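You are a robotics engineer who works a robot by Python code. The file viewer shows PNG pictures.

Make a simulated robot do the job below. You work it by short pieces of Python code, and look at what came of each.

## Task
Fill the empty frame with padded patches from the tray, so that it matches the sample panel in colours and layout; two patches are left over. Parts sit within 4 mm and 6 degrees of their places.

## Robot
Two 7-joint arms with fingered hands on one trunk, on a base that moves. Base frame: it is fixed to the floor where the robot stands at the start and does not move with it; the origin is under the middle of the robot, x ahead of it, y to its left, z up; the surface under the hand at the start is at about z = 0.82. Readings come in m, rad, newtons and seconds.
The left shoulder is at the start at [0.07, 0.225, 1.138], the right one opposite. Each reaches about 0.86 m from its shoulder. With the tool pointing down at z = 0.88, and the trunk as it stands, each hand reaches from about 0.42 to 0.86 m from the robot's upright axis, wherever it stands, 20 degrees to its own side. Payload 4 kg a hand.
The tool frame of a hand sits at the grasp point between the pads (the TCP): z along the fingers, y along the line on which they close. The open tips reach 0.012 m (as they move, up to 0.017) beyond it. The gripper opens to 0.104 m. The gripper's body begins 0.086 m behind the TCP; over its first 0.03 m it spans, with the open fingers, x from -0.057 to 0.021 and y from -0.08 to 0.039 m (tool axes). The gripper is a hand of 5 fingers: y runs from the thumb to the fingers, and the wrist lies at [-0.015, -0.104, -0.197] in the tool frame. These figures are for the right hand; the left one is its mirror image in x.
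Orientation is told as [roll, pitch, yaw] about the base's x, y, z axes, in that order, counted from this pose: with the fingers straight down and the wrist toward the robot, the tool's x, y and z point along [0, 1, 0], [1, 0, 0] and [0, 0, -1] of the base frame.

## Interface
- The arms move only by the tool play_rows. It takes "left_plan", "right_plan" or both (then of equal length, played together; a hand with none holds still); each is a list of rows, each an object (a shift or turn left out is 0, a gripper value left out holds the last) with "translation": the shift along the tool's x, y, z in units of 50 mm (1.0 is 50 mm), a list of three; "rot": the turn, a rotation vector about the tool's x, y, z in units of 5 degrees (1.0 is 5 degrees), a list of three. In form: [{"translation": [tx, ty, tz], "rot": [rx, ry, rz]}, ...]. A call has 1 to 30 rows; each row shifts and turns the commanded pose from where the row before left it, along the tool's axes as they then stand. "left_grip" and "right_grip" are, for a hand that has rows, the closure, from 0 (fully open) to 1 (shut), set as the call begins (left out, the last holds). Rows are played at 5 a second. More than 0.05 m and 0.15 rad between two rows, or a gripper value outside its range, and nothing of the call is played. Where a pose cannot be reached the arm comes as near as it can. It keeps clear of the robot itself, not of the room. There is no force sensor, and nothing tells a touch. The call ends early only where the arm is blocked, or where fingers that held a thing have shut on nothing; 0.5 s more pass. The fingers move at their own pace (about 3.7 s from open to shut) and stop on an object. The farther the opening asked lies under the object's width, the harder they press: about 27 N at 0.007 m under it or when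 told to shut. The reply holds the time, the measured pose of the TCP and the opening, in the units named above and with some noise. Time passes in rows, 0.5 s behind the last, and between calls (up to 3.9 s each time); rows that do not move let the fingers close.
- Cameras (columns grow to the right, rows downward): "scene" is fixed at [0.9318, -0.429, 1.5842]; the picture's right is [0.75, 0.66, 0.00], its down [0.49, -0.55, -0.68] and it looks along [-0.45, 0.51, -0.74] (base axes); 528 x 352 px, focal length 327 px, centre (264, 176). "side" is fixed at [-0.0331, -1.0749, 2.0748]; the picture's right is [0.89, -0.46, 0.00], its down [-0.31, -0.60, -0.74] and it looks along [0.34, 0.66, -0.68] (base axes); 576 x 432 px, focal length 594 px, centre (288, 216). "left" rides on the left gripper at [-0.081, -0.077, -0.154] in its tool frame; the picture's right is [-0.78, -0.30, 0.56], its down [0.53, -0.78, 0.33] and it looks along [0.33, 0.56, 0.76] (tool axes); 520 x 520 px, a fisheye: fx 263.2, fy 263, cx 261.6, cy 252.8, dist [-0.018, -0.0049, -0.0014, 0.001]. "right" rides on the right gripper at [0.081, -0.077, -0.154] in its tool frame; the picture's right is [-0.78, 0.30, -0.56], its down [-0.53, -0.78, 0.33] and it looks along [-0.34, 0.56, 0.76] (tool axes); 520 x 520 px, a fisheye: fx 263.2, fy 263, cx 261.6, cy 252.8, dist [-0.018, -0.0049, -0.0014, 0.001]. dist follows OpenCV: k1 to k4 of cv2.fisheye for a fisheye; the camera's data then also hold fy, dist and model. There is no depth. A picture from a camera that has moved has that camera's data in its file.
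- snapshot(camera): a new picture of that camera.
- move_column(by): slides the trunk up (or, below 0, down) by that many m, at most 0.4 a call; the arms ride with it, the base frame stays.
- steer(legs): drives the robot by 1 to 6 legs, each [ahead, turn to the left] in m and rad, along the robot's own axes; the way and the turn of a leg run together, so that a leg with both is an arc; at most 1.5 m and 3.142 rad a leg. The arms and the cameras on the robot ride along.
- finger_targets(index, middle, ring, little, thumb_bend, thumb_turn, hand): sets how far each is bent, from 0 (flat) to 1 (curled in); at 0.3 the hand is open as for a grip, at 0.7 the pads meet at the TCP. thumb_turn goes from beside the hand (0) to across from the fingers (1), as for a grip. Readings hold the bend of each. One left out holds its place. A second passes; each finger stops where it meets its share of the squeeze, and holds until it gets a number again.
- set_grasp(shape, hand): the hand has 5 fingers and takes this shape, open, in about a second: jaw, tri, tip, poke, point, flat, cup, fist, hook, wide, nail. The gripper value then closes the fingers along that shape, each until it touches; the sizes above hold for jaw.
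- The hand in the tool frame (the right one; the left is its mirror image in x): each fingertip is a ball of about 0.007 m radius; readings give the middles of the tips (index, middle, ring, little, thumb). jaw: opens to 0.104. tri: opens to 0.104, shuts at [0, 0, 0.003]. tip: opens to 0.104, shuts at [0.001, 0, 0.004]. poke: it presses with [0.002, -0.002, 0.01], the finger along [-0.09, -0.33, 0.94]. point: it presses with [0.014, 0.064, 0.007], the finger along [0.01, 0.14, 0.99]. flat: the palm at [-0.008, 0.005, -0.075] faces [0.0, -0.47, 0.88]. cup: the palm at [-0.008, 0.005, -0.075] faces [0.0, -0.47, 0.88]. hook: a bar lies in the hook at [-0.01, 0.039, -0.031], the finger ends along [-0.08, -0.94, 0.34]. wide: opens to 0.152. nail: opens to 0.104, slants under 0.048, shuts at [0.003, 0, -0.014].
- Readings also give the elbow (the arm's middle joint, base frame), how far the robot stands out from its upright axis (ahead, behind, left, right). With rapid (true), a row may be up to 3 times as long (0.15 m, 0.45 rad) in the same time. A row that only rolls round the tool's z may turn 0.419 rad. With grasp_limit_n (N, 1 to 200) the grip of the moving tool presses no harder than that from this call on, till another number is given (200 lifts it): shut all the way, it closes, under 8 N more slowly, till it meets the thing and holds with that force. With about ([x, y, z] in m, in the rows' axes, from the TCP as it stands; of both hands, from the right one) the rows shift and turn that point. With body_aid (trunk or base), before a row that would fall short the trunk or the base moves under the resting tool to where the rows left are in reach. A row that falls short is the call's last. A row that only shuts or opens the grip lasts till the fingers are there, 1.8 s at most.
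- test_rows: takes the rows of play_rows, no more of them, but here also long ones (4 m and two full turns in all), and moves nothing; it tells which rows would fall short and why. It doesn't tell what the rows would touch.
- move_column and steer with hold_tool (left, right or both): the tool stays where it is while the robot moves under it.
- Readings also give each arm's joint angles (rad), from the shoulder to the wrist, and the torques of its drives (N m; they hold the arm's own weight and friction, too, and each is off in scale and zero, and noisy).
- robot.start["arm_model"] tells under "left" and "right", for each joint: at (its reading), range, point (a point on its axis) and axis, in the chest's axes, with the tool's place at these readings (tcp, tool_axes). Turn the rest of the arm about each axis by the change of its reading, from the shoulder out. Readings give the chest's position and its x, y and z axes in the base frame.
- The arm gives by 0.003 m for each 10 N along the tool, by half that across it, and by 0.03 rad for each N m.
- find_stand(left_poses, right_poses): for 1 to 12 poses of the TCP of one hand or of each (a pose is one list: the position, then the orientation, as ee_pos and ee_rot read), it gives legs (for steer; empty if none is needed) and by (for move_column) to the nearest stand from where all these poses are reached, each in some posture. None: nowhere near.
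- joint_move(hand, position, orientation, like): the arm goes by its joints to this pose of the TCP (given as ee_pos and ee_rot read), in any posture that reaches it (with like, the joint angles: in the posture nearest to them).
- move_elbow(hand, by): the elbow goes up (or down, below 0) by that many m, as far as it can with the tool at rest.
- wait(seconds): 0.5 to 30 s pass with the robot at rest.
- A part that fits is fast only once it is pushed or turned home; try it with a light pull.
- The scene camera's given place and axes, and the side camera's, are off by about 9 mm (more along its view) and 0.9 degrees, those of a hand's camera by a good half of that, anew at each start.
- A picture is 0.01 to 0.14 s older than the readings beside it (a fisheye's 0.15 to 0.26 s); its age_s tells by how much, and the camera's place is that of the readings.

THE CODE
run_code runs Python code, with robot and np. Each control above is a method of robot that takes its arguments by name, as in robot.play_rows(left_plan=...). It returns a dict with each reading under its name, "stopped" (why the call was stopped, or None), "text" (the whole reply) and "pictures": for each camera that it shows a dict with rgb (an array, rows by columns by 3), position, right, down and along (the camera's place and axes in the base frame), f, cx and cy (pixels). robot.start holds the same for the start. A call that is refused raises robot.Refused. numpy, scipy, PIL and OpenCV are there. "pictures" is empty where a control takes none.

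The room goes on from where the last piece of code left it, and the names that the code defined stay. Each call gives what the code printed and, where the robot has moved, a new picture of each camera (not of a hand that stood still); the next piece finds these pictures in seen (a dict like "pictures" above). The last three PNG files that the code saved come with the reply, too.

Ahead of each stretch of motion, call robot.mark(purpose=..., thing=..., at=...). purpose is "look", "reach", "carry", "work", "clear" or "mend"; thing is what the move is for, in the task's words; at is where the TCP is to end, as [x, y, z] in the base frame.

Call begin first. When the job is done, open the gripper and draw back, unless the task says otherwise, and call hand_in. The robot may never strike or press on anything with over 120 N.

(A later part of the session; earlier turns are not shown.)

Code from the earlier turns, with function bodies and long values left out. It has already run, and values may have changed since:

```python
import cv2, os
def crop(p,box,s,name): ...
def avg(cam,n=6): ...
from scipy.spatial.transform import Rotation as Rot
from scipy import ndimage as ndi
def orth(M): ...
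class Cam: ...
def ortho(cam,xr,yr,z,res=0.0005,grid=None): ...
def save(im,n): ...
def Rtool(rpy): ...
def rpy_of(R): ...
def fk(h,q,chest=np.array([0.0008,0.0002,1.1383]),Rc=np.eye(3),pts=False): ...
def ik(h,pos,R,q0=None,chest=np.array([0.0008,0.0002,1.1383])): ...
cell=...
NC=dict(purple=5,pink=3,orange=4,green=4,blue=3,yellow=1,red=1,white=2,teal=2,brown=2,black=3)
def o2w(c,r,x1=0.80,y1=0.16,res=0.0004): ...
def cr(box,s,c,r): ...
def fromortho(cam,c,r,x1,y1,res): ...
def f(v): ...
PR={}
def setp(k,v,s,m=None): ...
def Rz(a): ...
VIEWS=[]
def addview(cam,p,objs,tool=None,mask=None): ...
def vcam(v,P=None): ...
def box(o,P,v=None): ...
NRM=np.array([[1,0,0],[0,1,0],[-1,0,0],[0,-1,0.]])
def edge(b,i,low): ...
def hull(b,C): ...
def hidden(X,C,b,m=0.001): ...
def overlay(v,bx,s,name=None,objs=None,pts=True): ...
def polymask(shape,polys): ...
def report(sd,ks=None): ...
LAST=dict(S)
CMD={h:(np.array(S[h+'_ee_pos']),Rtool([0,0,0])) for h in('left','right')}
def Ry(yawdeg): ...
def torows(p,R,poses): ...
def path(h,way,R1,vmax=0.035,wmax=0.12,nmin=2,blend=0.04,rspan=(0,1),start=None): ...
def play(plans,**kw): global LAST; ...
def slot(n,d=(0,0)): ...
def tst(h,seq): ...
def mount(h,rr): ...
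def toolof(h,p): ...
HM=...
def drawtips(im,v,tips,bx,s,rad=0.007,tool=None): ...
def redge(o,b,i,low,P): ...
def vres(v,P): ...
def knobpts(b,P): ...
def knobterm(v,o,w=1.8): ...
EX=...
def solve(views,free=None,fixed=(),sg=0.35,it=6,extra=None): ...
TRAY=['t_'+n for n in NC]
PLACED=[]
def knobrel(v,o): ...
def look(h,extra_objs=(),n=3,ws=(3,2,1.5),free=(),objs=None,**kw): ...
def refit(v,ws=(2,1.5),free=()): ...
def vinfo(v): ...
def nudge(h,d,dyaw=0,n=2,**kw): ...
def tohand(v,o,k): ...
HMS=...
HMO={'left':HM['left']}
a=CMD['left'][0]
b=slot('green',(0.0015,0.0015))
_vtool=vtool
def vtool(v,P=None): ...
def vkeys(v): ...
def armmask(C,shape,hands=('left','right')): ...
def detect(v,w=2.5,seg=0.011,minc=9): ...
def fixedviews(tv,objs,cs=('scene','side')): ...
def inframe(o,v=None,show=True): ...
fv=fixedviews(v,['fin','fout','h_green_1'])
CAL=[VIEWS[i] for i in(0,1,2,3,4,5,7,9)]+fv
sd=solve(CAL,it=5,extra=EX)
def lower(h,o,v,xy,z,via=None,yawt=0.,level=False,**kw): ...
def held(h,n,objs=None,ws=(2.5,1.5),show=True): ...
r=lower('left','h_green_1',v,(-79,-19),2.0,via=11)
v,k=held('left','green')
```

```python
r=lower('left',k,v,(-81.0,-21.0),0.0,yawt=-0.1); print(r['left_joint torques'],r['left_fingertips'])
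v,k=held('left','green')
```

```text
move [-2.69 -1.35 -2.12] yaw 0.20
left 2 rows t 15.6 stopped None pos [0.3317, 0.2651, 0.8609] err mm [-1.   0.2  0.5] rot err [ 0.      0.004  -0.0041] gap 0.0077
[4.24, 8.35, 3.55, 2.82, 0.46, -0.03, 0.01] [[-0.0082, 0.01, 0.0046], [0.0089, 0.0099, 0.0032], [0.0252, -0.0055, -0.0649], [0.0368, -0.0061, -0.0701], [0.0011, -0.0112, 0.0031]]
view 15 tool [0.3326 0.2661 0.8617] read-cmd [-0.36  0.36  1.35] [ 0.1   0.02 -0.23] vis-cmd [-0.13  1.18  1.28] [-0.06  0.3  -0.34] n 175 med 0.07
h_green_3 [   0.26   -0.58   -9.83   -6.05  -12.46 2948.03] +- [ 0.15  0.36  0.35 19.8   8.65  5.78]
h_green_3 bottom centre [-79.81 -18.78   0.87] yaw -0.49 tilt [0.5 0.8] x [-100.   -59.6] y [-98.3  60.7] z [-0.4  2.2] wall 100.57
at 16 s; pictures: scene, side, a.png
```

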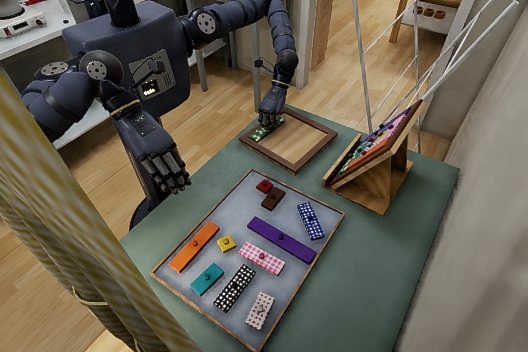

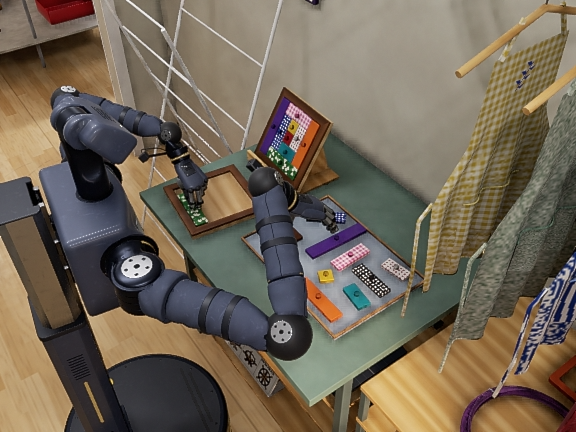

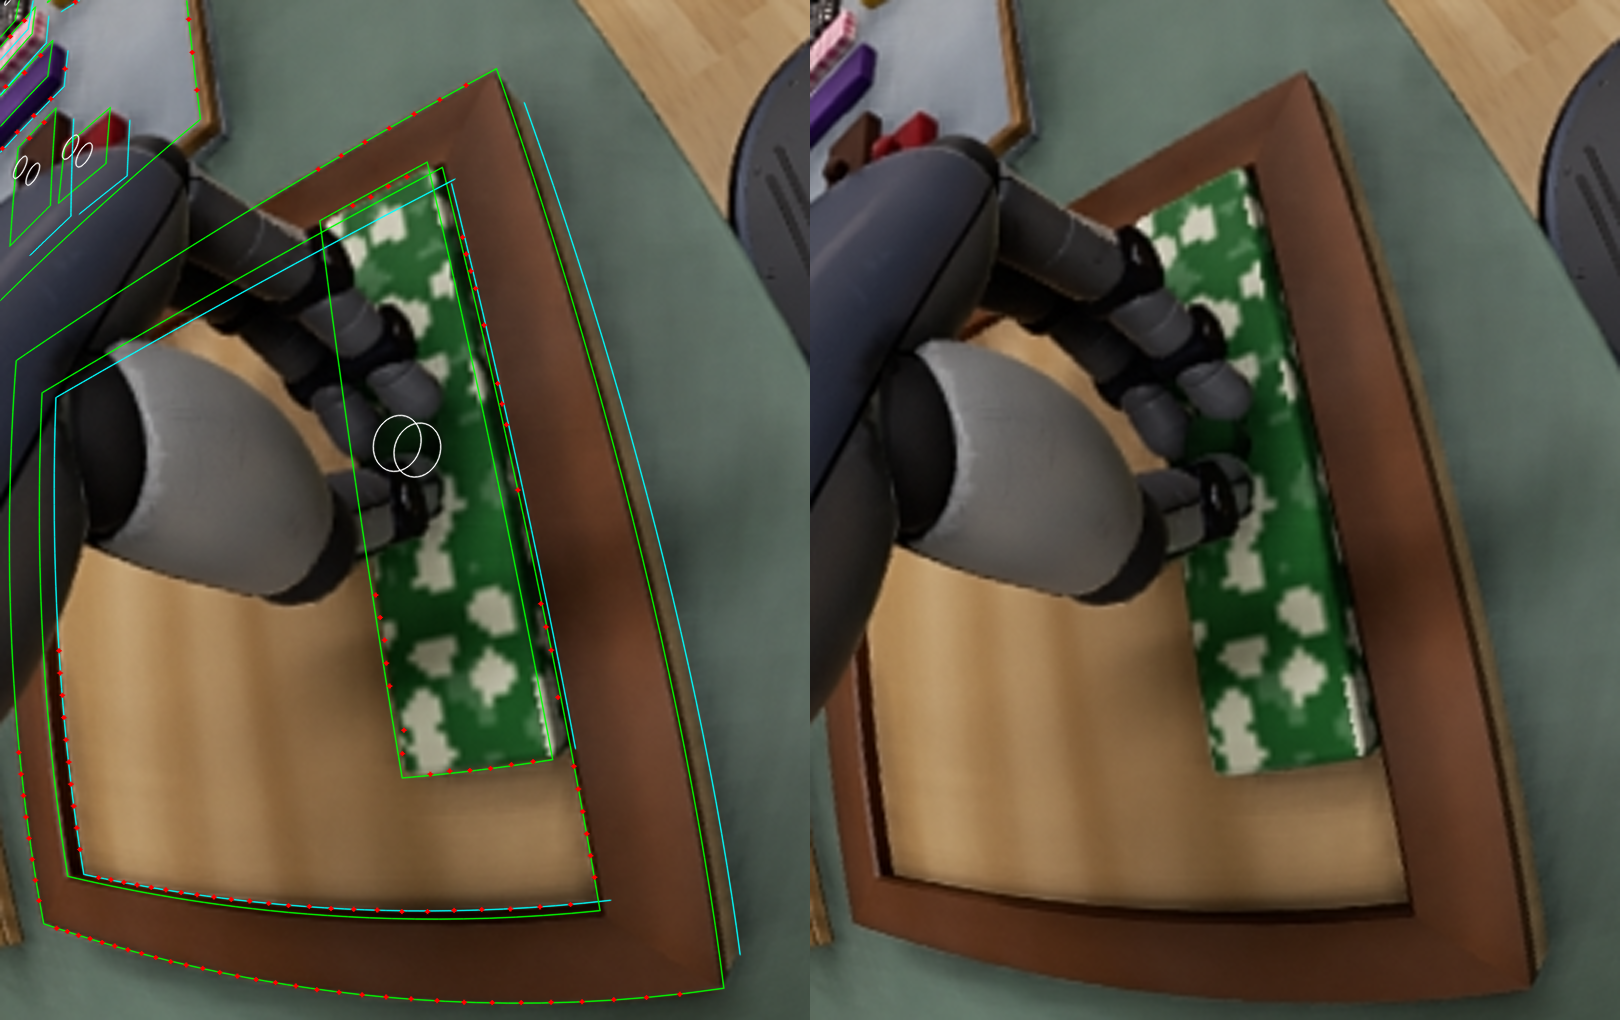

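```python
r=lower('left',k,v,(-80.6,-20.6),1.8,yawt=0); print(r['left_joint torques'],r['left_fingertips'])
v,k=held('left','green')
```

```text
move [-0.76 -1.83  0.93] yaw 0.49
left 2 rows t 16.1 stopped None pos [0.3324, 0.2654, 0.8629] err mm [0.4 2.3 1.5] rot err [ 0.003   0.005  -0.0006] gap 0.0076
[4.77, 6.59, 3.95, 3.27, 0.63, 0.21, -0.02] [[-0.008, 0.0096, 0.0031], [0.0089, 0.0099, 0.0032], [0.0252, -0.0055, -0.0649], [0.0368, -0.0061, -0.0701], [0.0011, -0.0112, 0.0031]]
view 18 tool [0.3317 0.2648 0.8616] read-cmd [-1.36  1.49  0.31] [ 0.3  -0.04 -0.14] vis-cmd [-0.29  1.72  0.29] [ 0.13  0.08 -0.39] n 162 med 0.07
h_green_4 [  -0.02   -0.22   -9.89   -8.21  -18.04 2948.11] +- [ 0.15  0.37  0.34 19.87  8.86  6.09]
h_green_4 bottom centre [-80.37 -19.72   0.74] yaw -0.06 tilt [0.3 1. ] x [-99.9 -60.8] y [-99.1  59.6] z [-0.7  2.2] wall 100.57
at 16 s; pictures: scene, side, a.png
```

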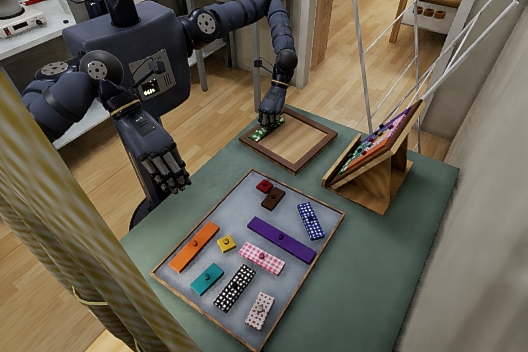

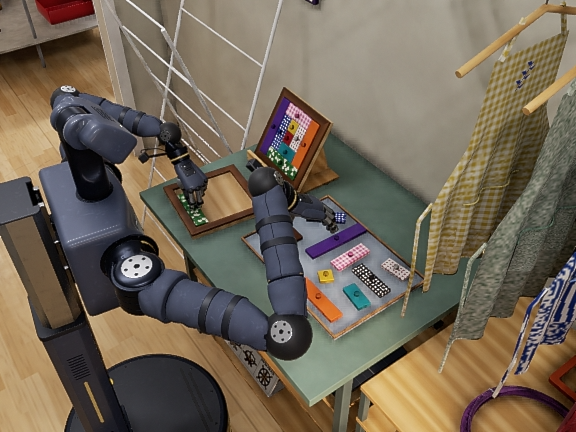

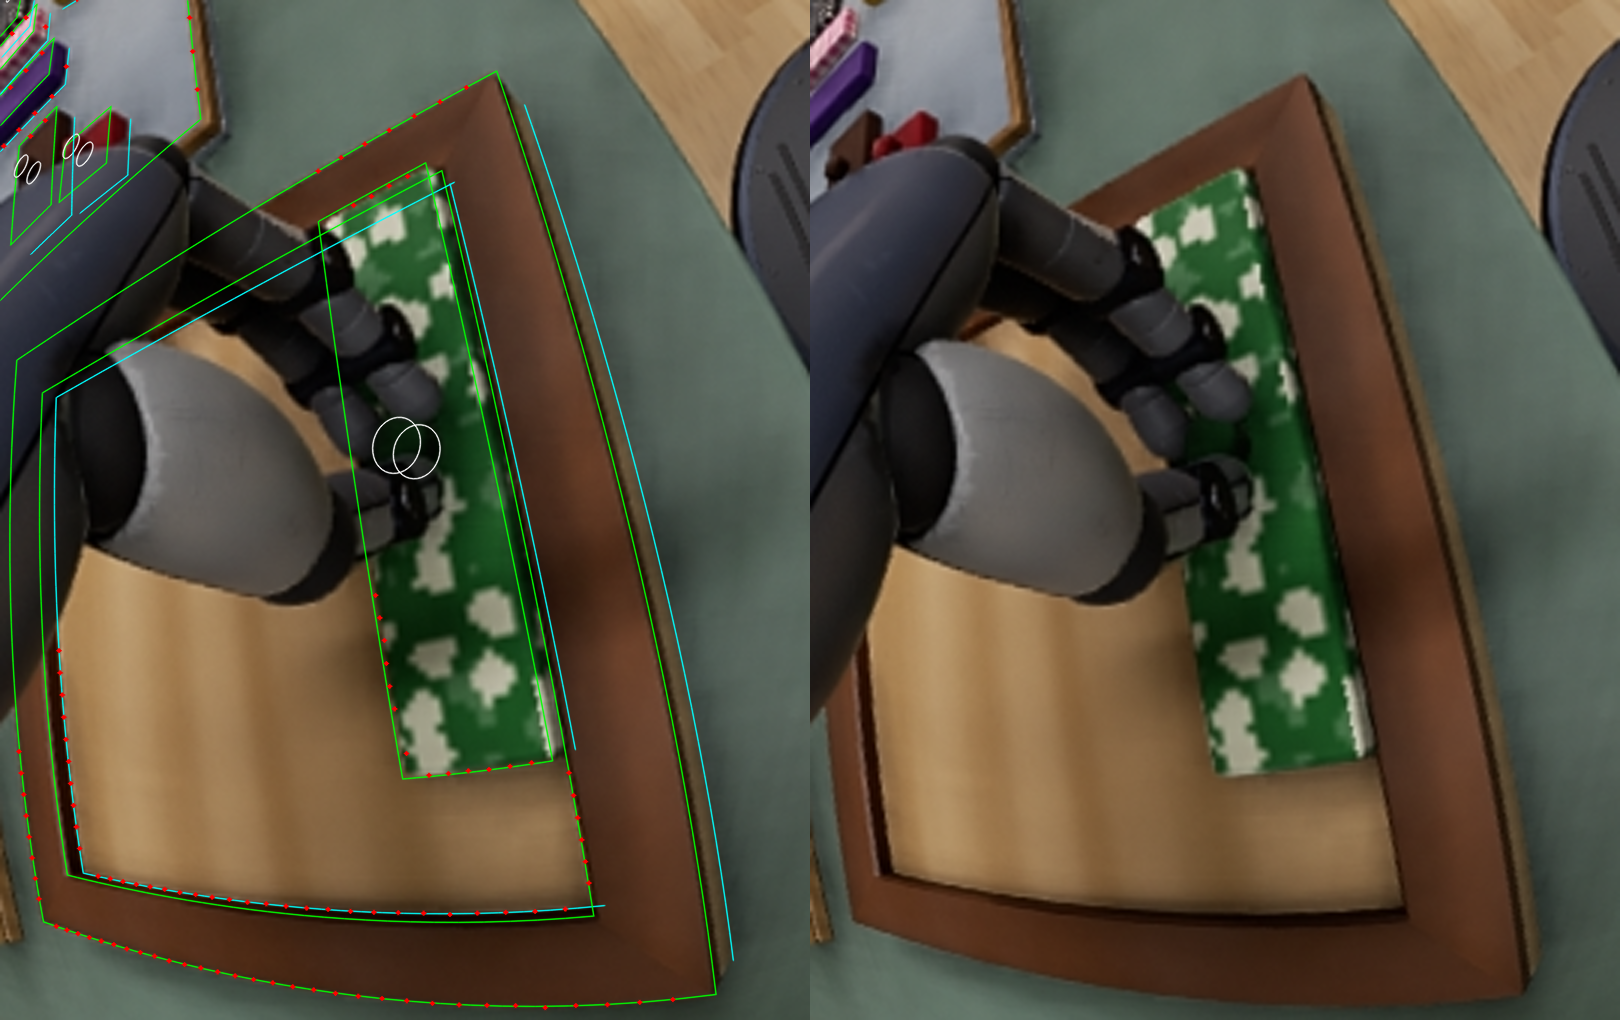

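```python
def release(h,n,v,k,grip=0.78):
    p=CMD[h][0]; robot.mark(purpose='clear',thing=NAME[n],at=[float(x) for x in p])
    r=play({h:[CMD[h]]},**{h+'_grip':grip}); HM[h]=HMO[h]
    bc,yaw=inframe(k,v,False); setp('f_'+n,[bc[0],bc[1],np.radians(yaw+cell[n][3])],[.003,.003,.05]); PLACED.append('f_'+n)
    u=look(h,free=['f_'+n]); inframe('f_'+n); return u
NAME=dict(green='green flowered patch',purple='purple patch',blue='blue dotted patch',red='red patch',orange='orange patch',pink='pink check patch',teal='teal patch',white='white patch with red dots',yellow='yellow patch')
u=release('left','green',v,k)
bx=(130,150,400,490); save(np.hstack([overlay(u,bx,3),overlay(u,bx,3,objs=[],pts=False)]),'a.png')
```

```text
left 1 rows t 17.6 stopped None pos [0.3318, 0.2617, 0.8622] err mm [-0.2 -1.4  0.8] rot err [-0.001   0.003  -0.0016] gap 0.0241
view 21 tool [0.3304 0.2622 0.8615] read-cmd [-1.47 -1.29  0.71] [ 0.14  0.12 -0.22] vis-cmd [-1.53 -0.87  0.11] [-0.02  0.22 -0.32] n 158 med 0.08
f_green bottom centre [-80.05 -19.49   0.  ] yaw 0.33 tilt [0. 0.] x [-100.   -60.1] y [-98.9  60. ] z [0. 0.] wall 100.57
at 18 s; pictures: scene, left, side, a.png
```

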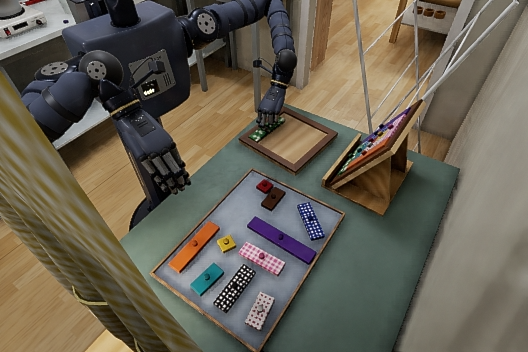

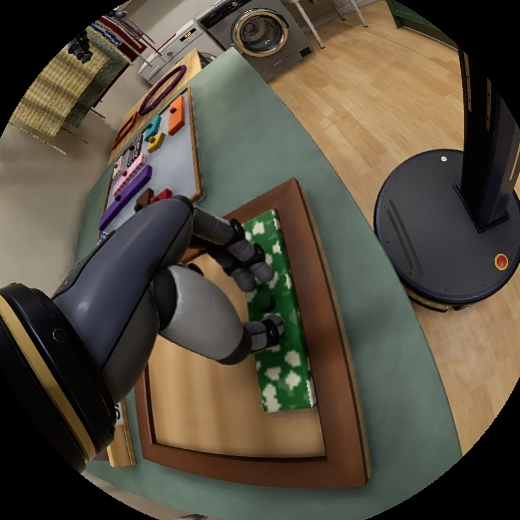

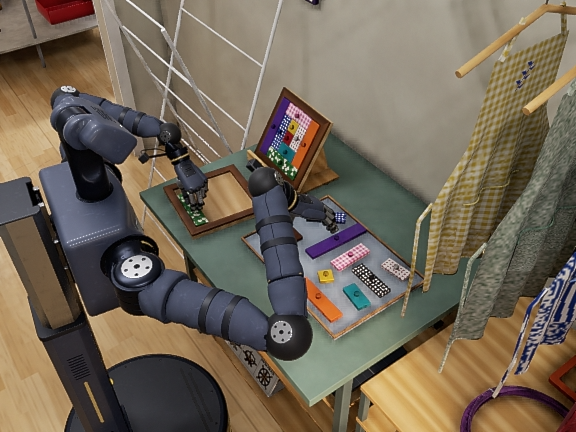

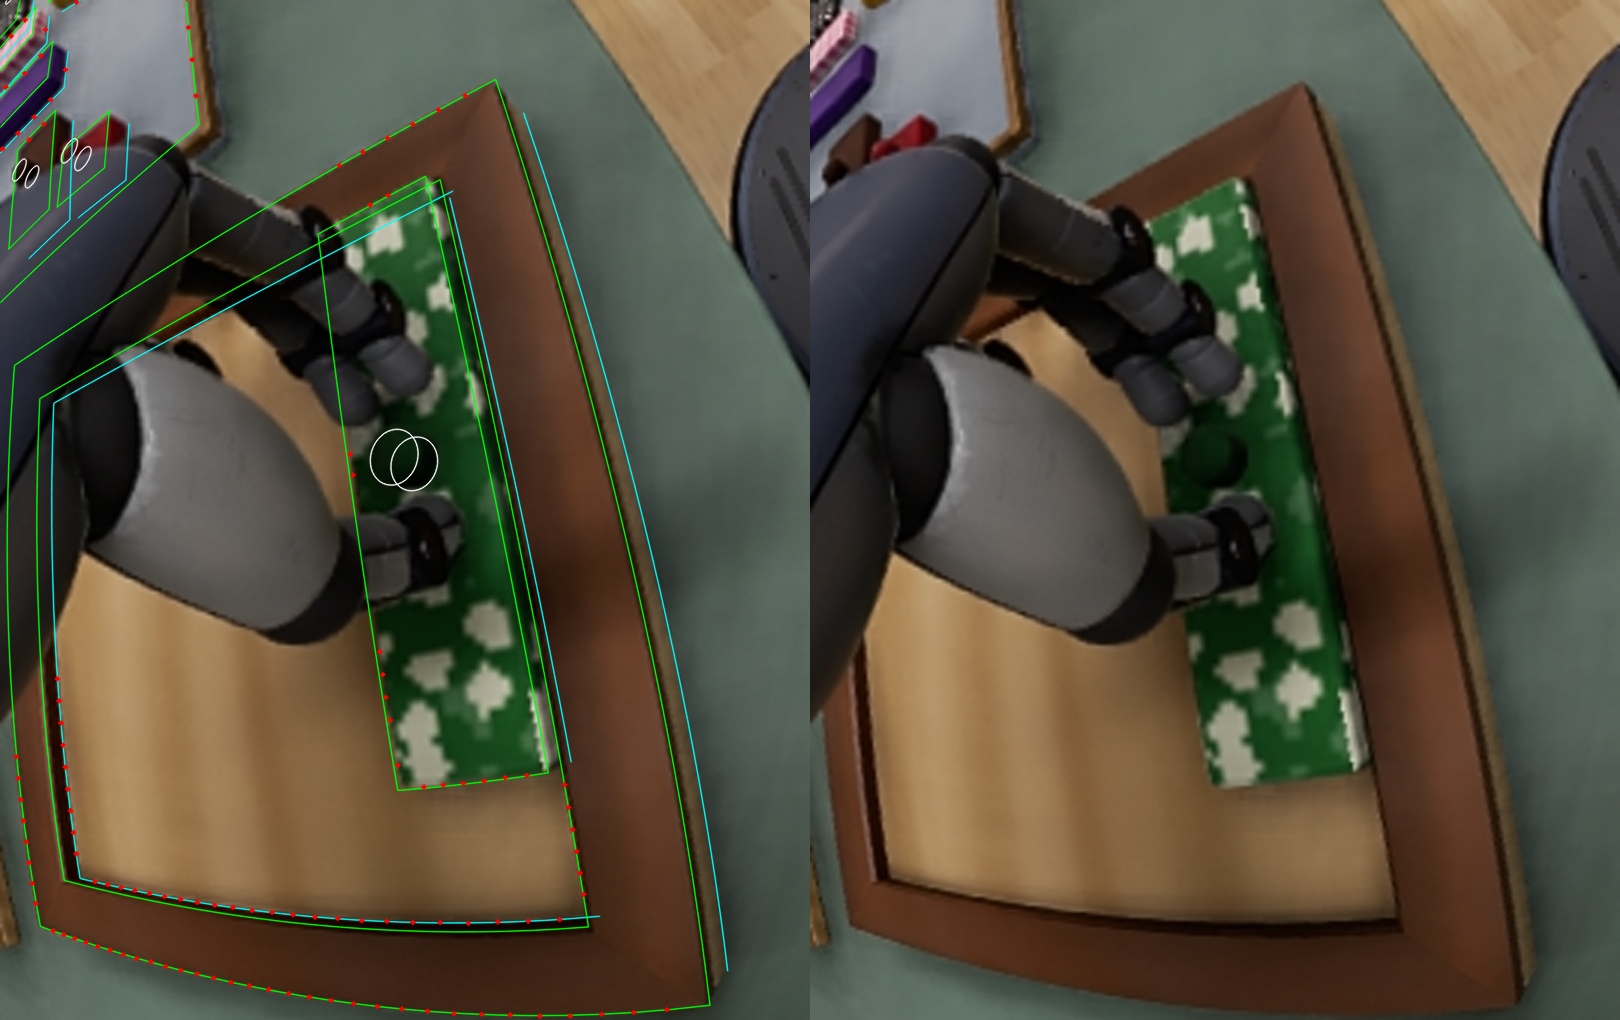

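```python
def reach(h,n,yaw,zc=0.90,z=0.864,ws=(3,2,1.5),**kw):
    a=CMD[h][0]; b=PR['t_'+n][:2]
    robot.mark(purpose='reach',thing=NAME[n],at=[float(b[0]),float(b[1]),0.851])
    r=play({h:path(h,[np.r_[a[:2],zc],np.r_[b,zc],np.r_[b,z]],Ry(yaw),vmax=.04,blend=.025,rspan=(.06,.92))},**kw)
    v=look(h,ws=ws); print('knob',knobrel(v,'t_'+n))
    bx=(130,100,400,490); save(np.hstack([overlay(v,bx,3),overlay(v,bx,3,objs=[],pts=False)]),'a.png'); return v
CAL+=[VIEWS[21]]
v=reach('left','purple',-10,left_grip=0.76)
```

```text
left 21 rows t 22.1 stopped None pos [0.6566, -0.0524, 0.864] err mm [-1.6 -1.   0. ] rot err [-0.001  -0.001  -0.0025] gap 0.0251
view 22 tool [ 0.6567 -0.0512  0.8656] read-cmd [-1.39 -2.08  0.26] [-0.05 -0.01 -0.14] vis-cmd [-1.48  0.24  1.57] [-0.28 -0.09 -0.33] n 298 med 0.21
knob [0.0001 0.0014 0.0241]
at 22 s; pictures: scene, left, side, a.png
```

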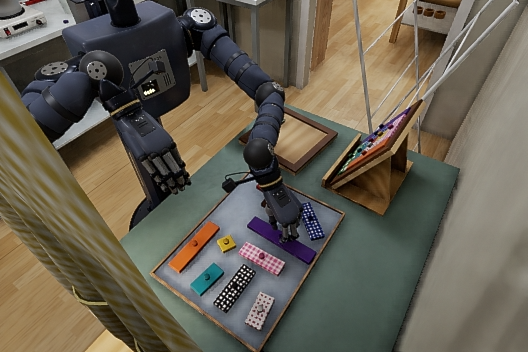

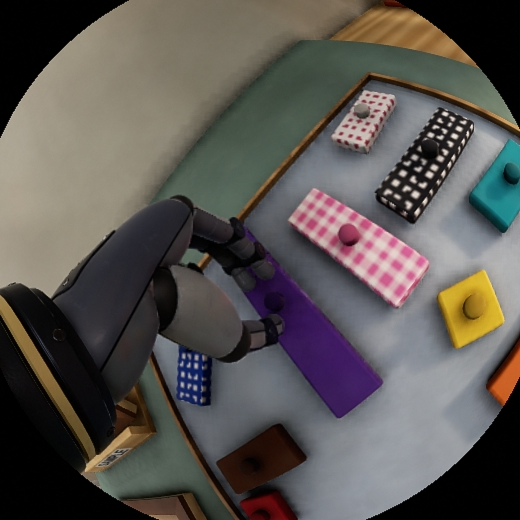

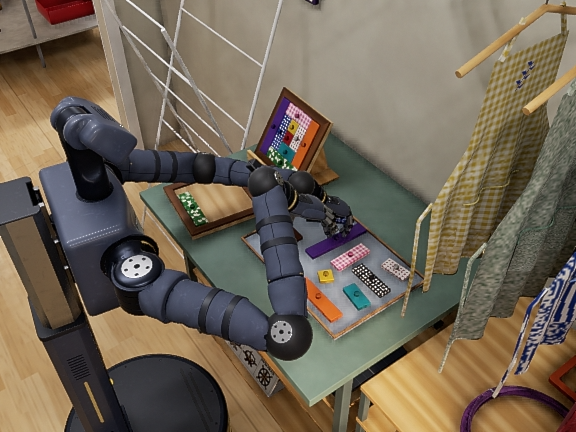

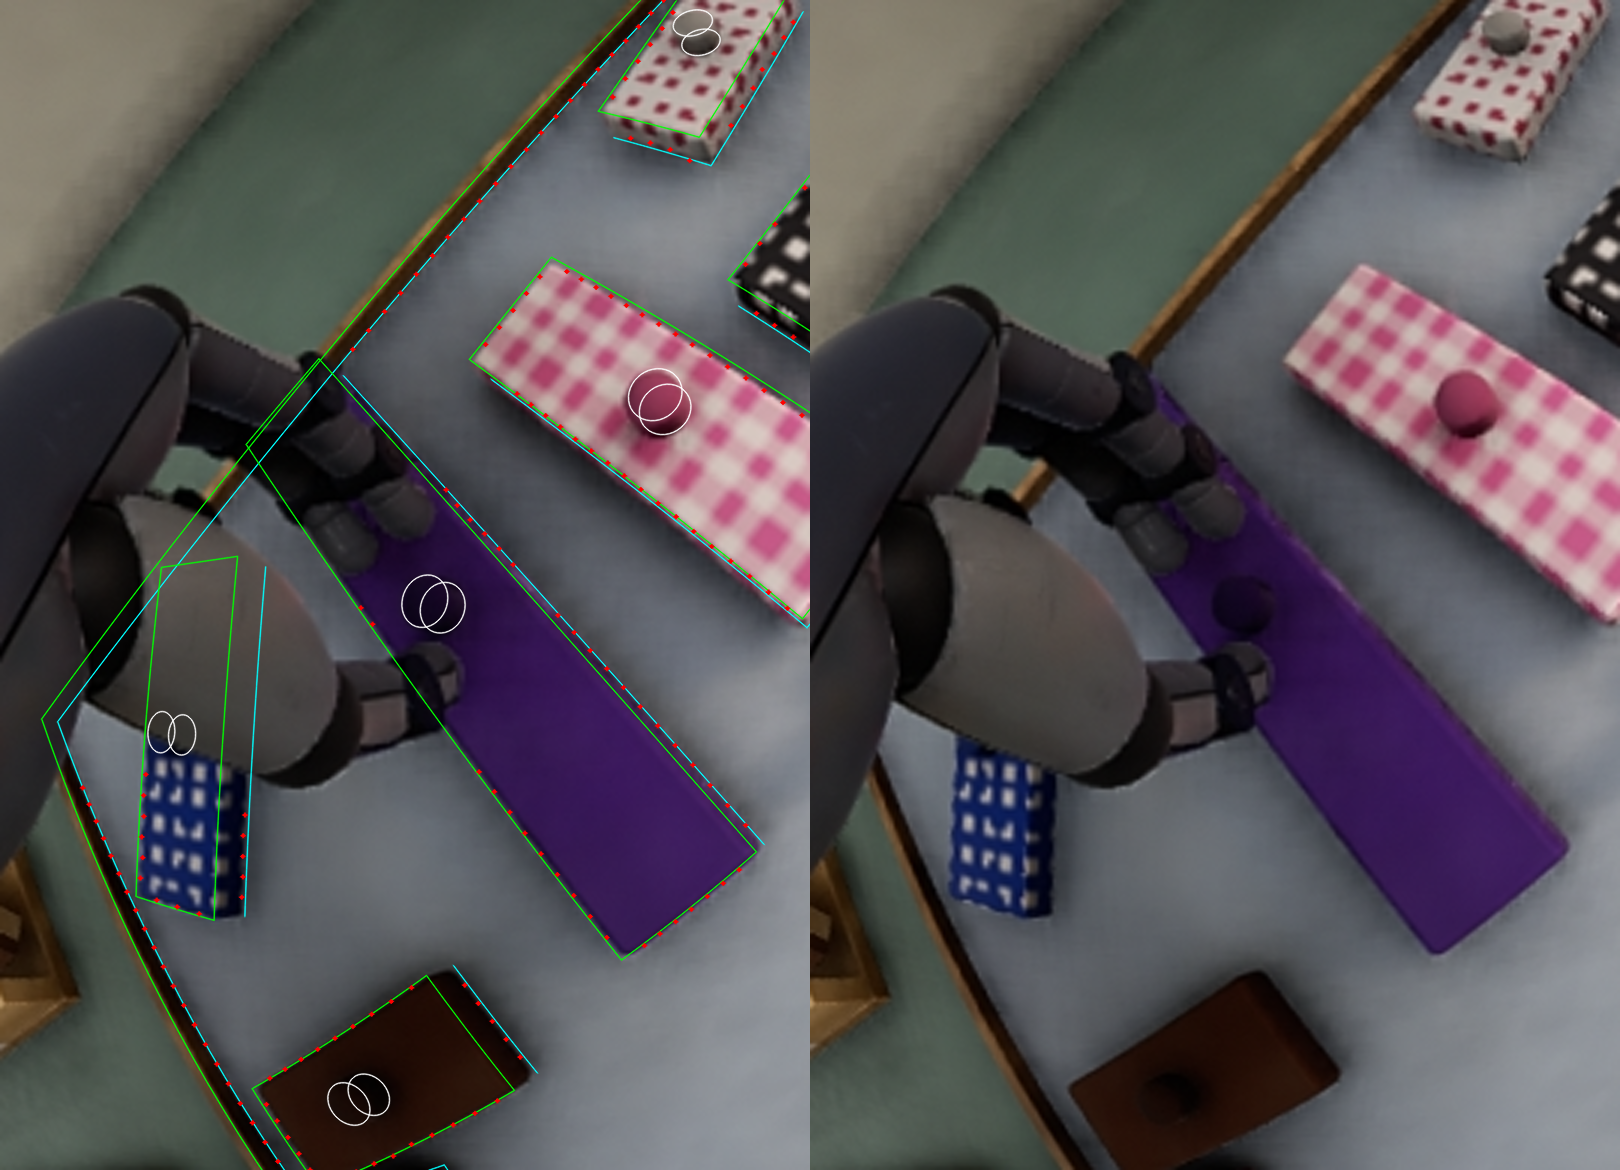

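```python
CAL+=[v]
sd=solve(CAL,it=3,extra=EX); detect(v,1.5); sd=solve(CAL,it=3,extra=EX)
report(sd,['geo','knob','frame','cam_left','t_purple','f_green']); vinfo(v); print(knobrel(v,'t_purple'),knobrel(VIEWS[7],'t_green'))
i=0; rr=vres(v,PR)
for m in v['meas']:
    n=len(m[3]); print(m[0],m[1],m[2],n,np.round(np.median(rr[i:i+n]),2),end=' | '); i+=n
tst('left',[('purple',10,4.5)])
```

```text
geo [ 40.03   0.9   13.49 827.21   2.35] +- [0.08 0.09 0.17 1.59 0.18]
knob [6.72 9.14 0.19] +- [0.09 0.5  0.64]
frame [412.34 284.95  16.51 844.39 201.25 251.81   7.45  12.  ] +- [0.63 0.68 1.69 1.58 0.36 0.45 0.2  6.  ]
cam_left [-1.28  3.97  3.59  4.78  7.97  3.48] +- [0.98 0.85 1.29 1.46 1.27 1.65]
t_purple [659.13 -52.61 110.82] +- [0.77 0.76 2.02]
f_green [ -79.98  -19.72 1576.62] +- [0.28 0.17 4.01]
view 22 tool [ 0.6569 -0.0528  0.8655] read-cmd [-1.39 -2.08  0.26] [-0.05 -0.01 -0.14] vis-cmd [-1.26 -1.41  1.48] [-0.24 -0.06 -0.28] n 296 med 0.14
[0.0007 0.0021 0.0248] [-0.0006  0.0015  0.0105]
tin 0 1 24 -0.02 | tin 1 1 24 0.04 | tin 3 1 21 0.05 | t_purple 1 0 11 0.21 | t_purple 2 0 7 0.09 | t_purple 3 1 18 0.14 | t_pink 0 0 5 0.03 | t_pink 1 1 17 -0.65 | t_pink 2 1 3 0.38 | t_pink 3 0 12 -0.93 | t_orange 0 1 1 0.16 | t_orange 3 1 2 0.08 | t_blue 1 0 6 -0.27 | t_blue 2 0 3 -0.18 | t_blue 3 1 5 -0.24 | t_yellow 0 0 6 -0.19 | t_yellow 1 1 7 -1.14 | t_yellow 2 0 7 -0.02 | t_yellow 3 0 7 -0.2 | t_red 1 0 1 -0.08 | t_red 3 1 4 0.25 | t_white 0 1 4 -0.3 | t_white 1 1 8 -0.31 | t_white 2 0 4 -0.2 | t_white 3 0 8 -0.27 | t_teal 0 1 6 0.12 | t_teal 1 1 1 0.58 | t_teal 3 0 9 0.1 | t_brown 0 0 5 -0.05 | t_brown 1 0 10 0.23 | t_brown 2 1 5 0.03 | t_brown 3 0 9 0.25 | t_black 0 1 5 -0.17 | t_black 1 1 15 0.03 | t_black 2 0 5 -0.35 | t_black 3 0 11 0.18 | every row is in reach
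left fingertips at the last pose, as now bent (base frame): [[0.431, 0.357, 0.906], [0.429, 0.375, 0.906], [0.401, 0.389, 0.965], [0.399, 0.4, 0.972], [0.389, 0.363, 0.907]]
at 22 s; pictures: scene, side
```

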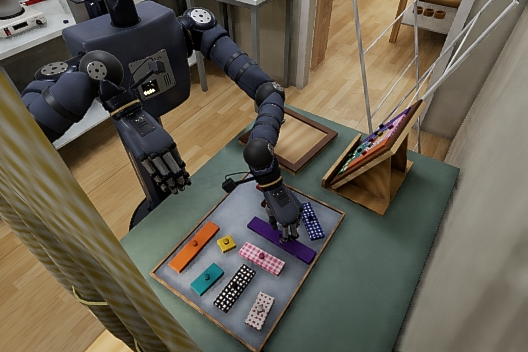

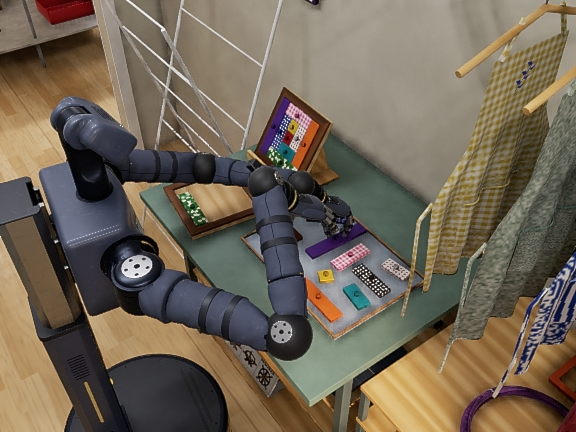

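```python
print(PR['h_green_1'])
KO={'left':np.array([-0.0006,0.0013,0.0105])}
def down(h,n,v,dyaw=0,press=0.0005):
    p,R=CMD[h]; D=Rz(np.radians(dyaw)); d=R@knobrel(v,'t_'+n)-D@R@KO[h]-[0,0,press]
    r=play({h:path(h,[p+d],D@R,vmax=.007,nmin=2)}); print(r[h+'_joint torques'],r[h+'_fingertips'])
    u=look(h); print('knob',knobrel(u,'t_'+n)); return u
print(LAST['left_joint torques'])
u=down('left','purple',v,18)
```

```text
[ 0.0013 -0.0006 -0.0102  0.0104 -0.0107  2.9546]
[19.06, -2.02, 4.95, 4.39, -0.36, 0.8, 0.0]
left 4 rows t 23.2 stopped None pos [0.6574, -0.0518, 0.8516] err mm [-1.6 -1.1  2.4] rot err [-0.006  -0.001  -0.0046] gap 0.0251
[16.94, -2.68, 3.34, 4.27, -0.22, 0.11, -0.04] [[-0.0092, 0.0205, 0.0043], [0.0085, 0.0198, 0.0043], [0.0244, -0.0072, -0.0554], [0.0361, -0.0079, -0.0616], [0.0008, -0.0203, 0.0026]]
view 23 tool [ 0.6586 -0.0517  0.8521] read-cmd [-2.18 -0.96  3.25] [-0.29 -0.12 -0.1 ] vis-cmd [-0.35 -0.99  2.84] [-0.76  0.6  -1.17] n 196 med 0.34
knob [-0.0009  0.0005  0.0114]
at 23 s; pictures: scene, left, side
```

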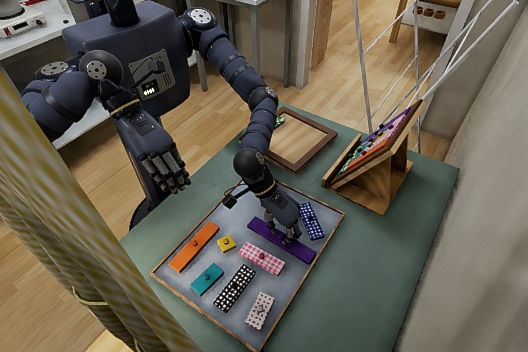

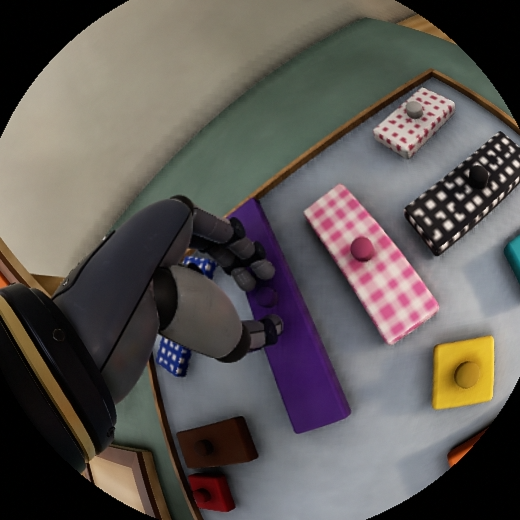

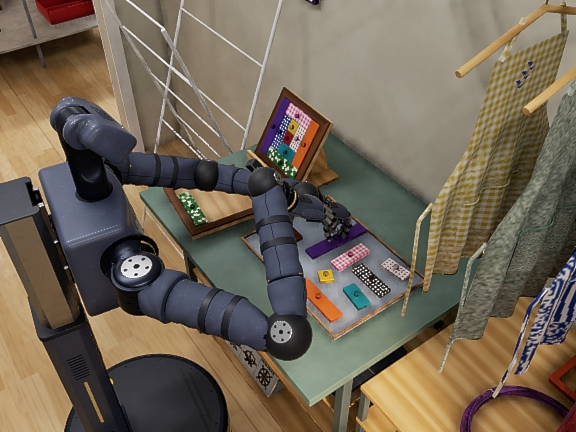

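```python
setp('t_purple_b',PR['t_purple'],[.003,.003,.05]); u['objs'][u['objs'].index('t_purple')]='t_purple_b'
refit(u,(4,2.5,1.5),['t_purple_b']); print(PR['t_purple'],PR['t_purple_b'],knobrel(u,'t_purple_b'),u['p']['age_s'])
overlay(u,(120,60,520,520),3,'a.png')
def grab(h,n,u,o=None,f=10):
    r=play({h:[CMD[h]]},**{h+'_grip':1.0},grasp_limit_n=f); print(r[h+'_fingertips'],r[h+'_joint torques'])
    k='h_%s_0'%n; tohand(u,o or 't_'+n,k); TRAY.remove('t_'+n); HM[h]=HMS[h]
    setp(k,PR[k],[.002,.002,.0007,.01,.01,.1])
    v=look(h,[k],free=[k],ws=(4,2.5,1.5)); report(v['sd'],[k]); return v
rel=knobrel(u,'t_purple_b')
if np.abs(rel-KO['left']).max()<0.002: v=grab('left','purple',u,'t_purple_b'); overlay(v,(120,60,520,520),3,'b.png')
```

```text
view 23 tool [ 0.6574 -0.0518  0.8515] read-cmd [-2.18 -0.96  3.25] [-0.29 -0.12 -0.1 ] vis-cmd [-1.6  -1.13  2.28] [-0.37 -0.22 -1.91] n 292 med 0.17
[ 0.6591 -0.0526  0.1108] [ 0.6591 -0.0529  0.1114] [-0.0012  0.0015  0.0108] 0.185
left 1 rows t 25.1 stopped None pos [0.6584, -0.0518, 0.8517] err mm [-0.6 -1.1  2.5] rot err [-0.004  -0.003  -0.0026] gap 0.0057
[[-0.0091, 0.0088, 0.0037], [0.0084, 0.0076, 0.0042], [0.0255, -0.0079, -0.0613], [0.0353, -0.0083, -0.0658], [0.0003, -0.0123, 0.0024]] [15.97, -2.37, 2.42, 2.89, -0.13, -0.57, -0.14]
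view 24 tool [ 0.6587 -0.0524  0.8515] read-cmd [-0.86 -1.11  3.04] [-0.15 -0.26 -0.13] vis-cmd [-0.26 -1.68  2.29] [-0.4  -0.42 -0.23] n 291 med 0.15
h_purple_0 [  0.33  -0.83 -10.08   9.19   8.32 -23.21] +- [0.13 0.11 0.25 9.06 3.68 1.72]
at 25 s; pictures: scene, left, side, a.png, b.png
```

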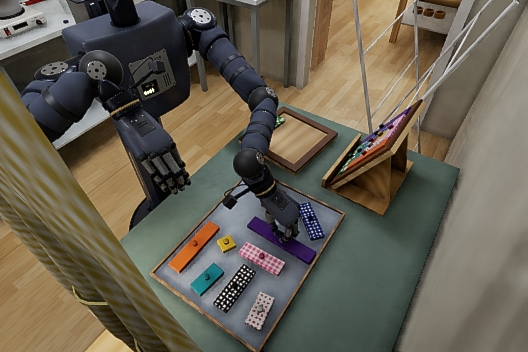

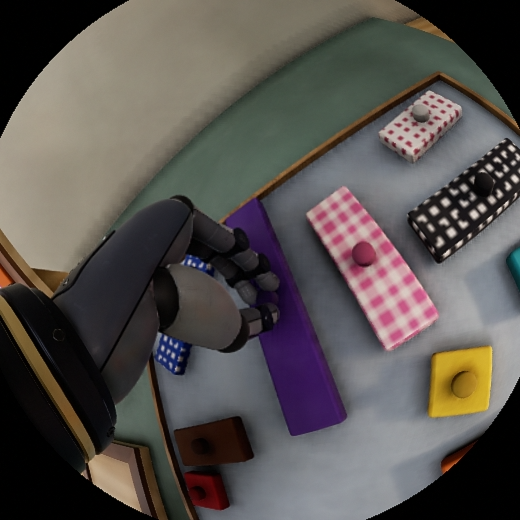

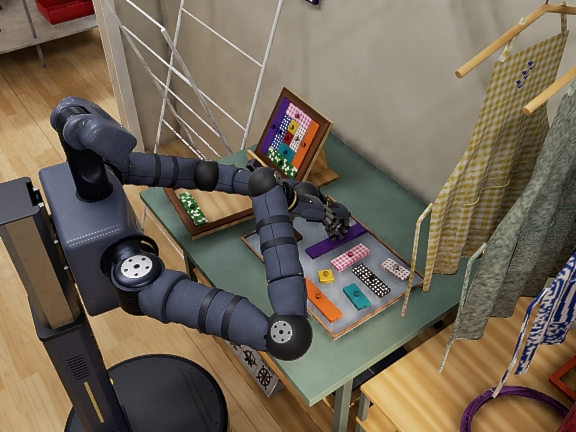

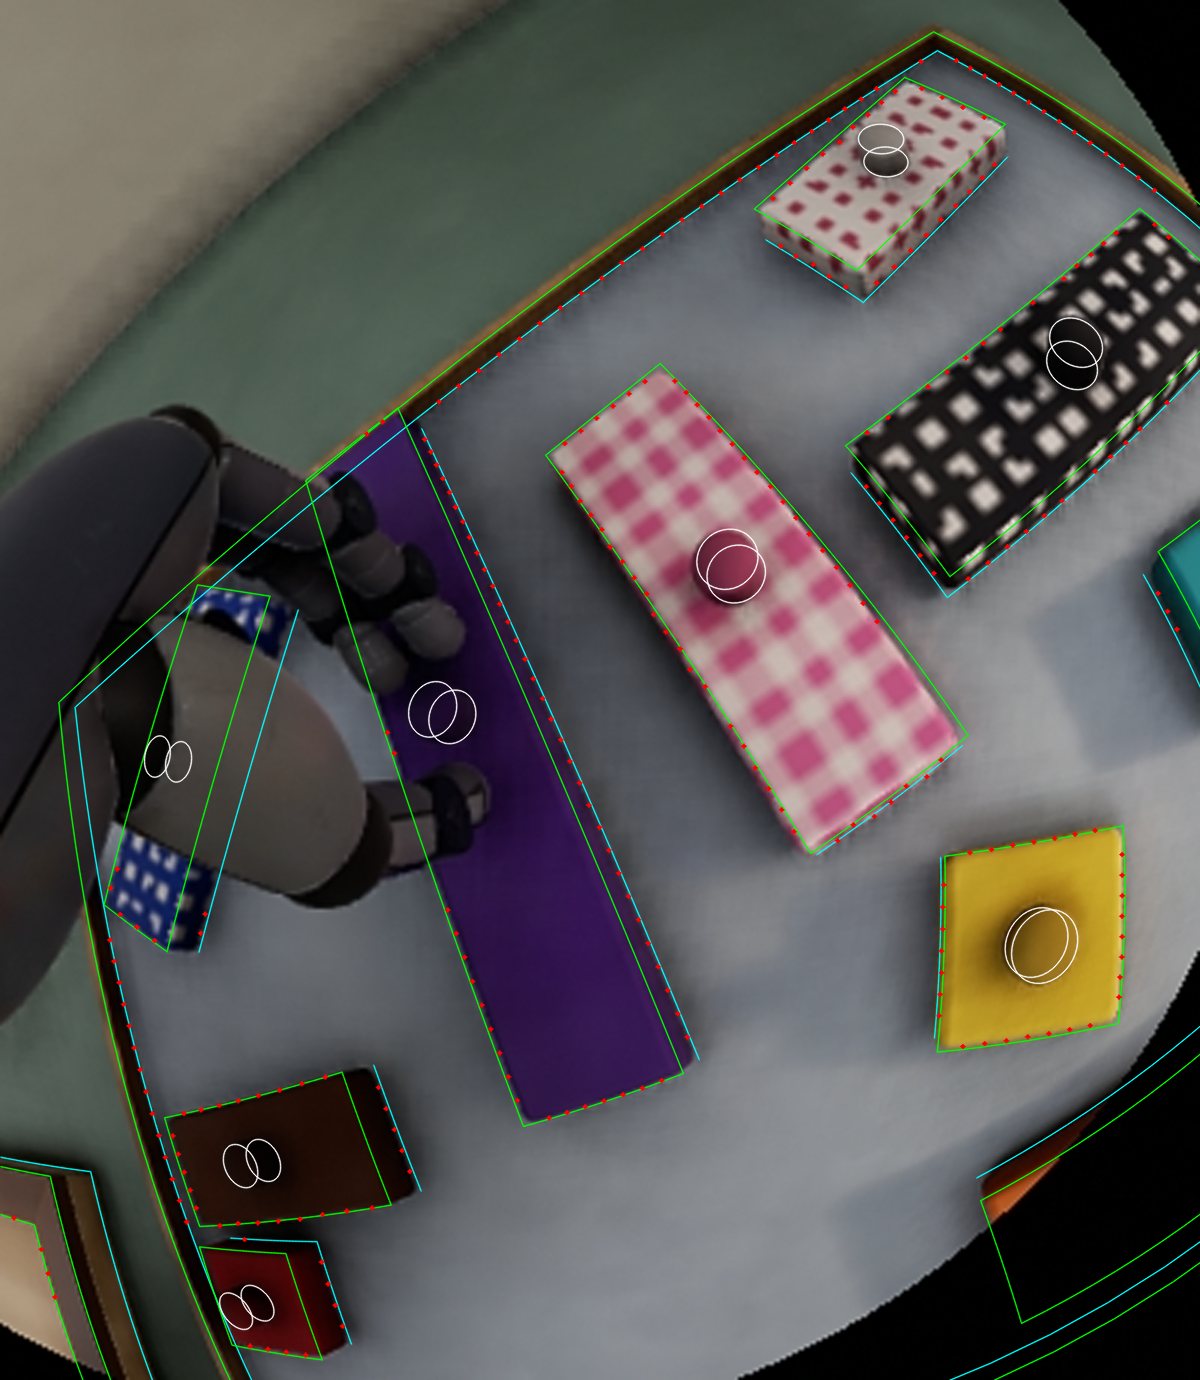

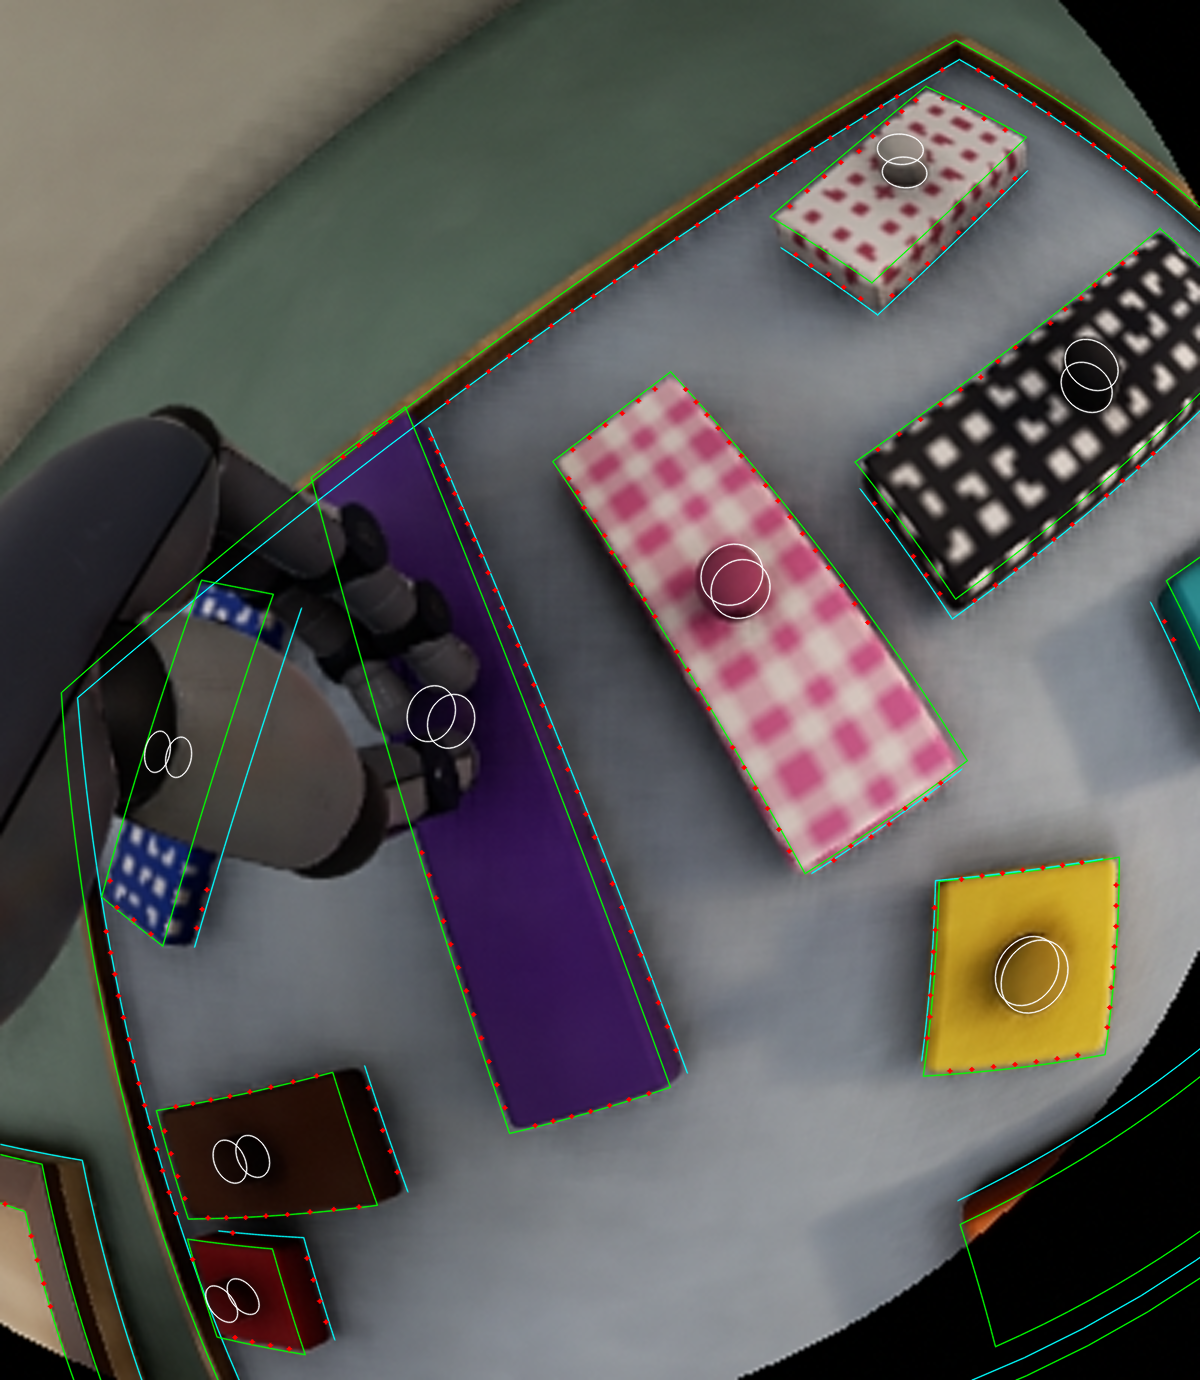

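```python
def settle(pl): return pl+[pl[-1]]
def carry(h,n,yaw_hint,via=(),off=(0,0),zc=0.90,z=0.879):
    a=CMD[h][0]; q=PR['h_%s_0'%n]; per=90 if NC[n]==1 else 180
    y=np.degrees(PR['frame'][2]-q[5])+cell[n][3]; y=(y-yaw_hint+per/2)%per-per/2+yaw_hint; print('yaw',y)
    b=slot(n,np.array(off)*1e-3)-(Rz(np.radians(y))@q[:3])[:2]
    robot.mark(purpose='carry',thing=NAME[n],at=[float(b[0]),float(b[1]),0.861])
    pl=settle(path(h,[np.r_[a[:2],zc]]+[np.r_[w,zc] for w in via]+[np.r_[b,zc],np.r_[b,z]],Ry(y),vmax=.036,blend=.03 if not via else .06,rspan=(.1,.9)))
    t=robot.test_rows(**{h+'_plan':torows(*CMD[h],pl[:30])})['text']
    if not t.startswith('every row'): print(t); raise RuntimeError('reach')
    r=play({h:pl[:30]}); print(r[h+'_fingertips'],r[h+'_joint torques'])
    return held(h,n,ws=(4,2.5,1.5))
CAL+=[v]
v,k=carry('left','purple',0,via=[(0.475,0.12)],off=(1,1.5))
```

```text
yaw 2.275312909500613
left 26 rows t 30.5 stopped None pos [0.4097, 0.3668, 0.8793] err mm [-1.9 -0.5  0.3] rot err [0.003  0.003  0.0023] gap 0.0058
[[-0.0091, 0.0088, 0.0037], [0.0084, 0.0076, 0.0042], [0.0251, -0.0051, -0.065], [0.037, -0.0047, -0.0701], [0.0014, -0.0123, 0.0027]] [5.92, 9.57, 5.8, 0.93, -0.33, 0.49, -0.07]
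view 25 tool [0.4109 0.3677 0.8785] read-cmd [-0.9  -1.24  0.45] [ 0.19  0.18 -0.01] vis-cmd [-0.73  0.33 -0.45] [-0.12  0.18 -0.12] n 292 med 0.13
h_purple_1 [  0.11  -1.38  -8.91  21.64  -5.8  -23.96] +- [ 0.13  0.11  0.24 13.64  3.83  1.65]
h_purple_1 bottom centre [ 0.09 81.58 19.15] yaw -0.18 tilt [-0.1 -1.1] x [-99.6  99.8] y [ 61.7 101.5] z [18.6 19.7] wall 100.63
at 31 s; pictures: scene, left, side, a.png
```

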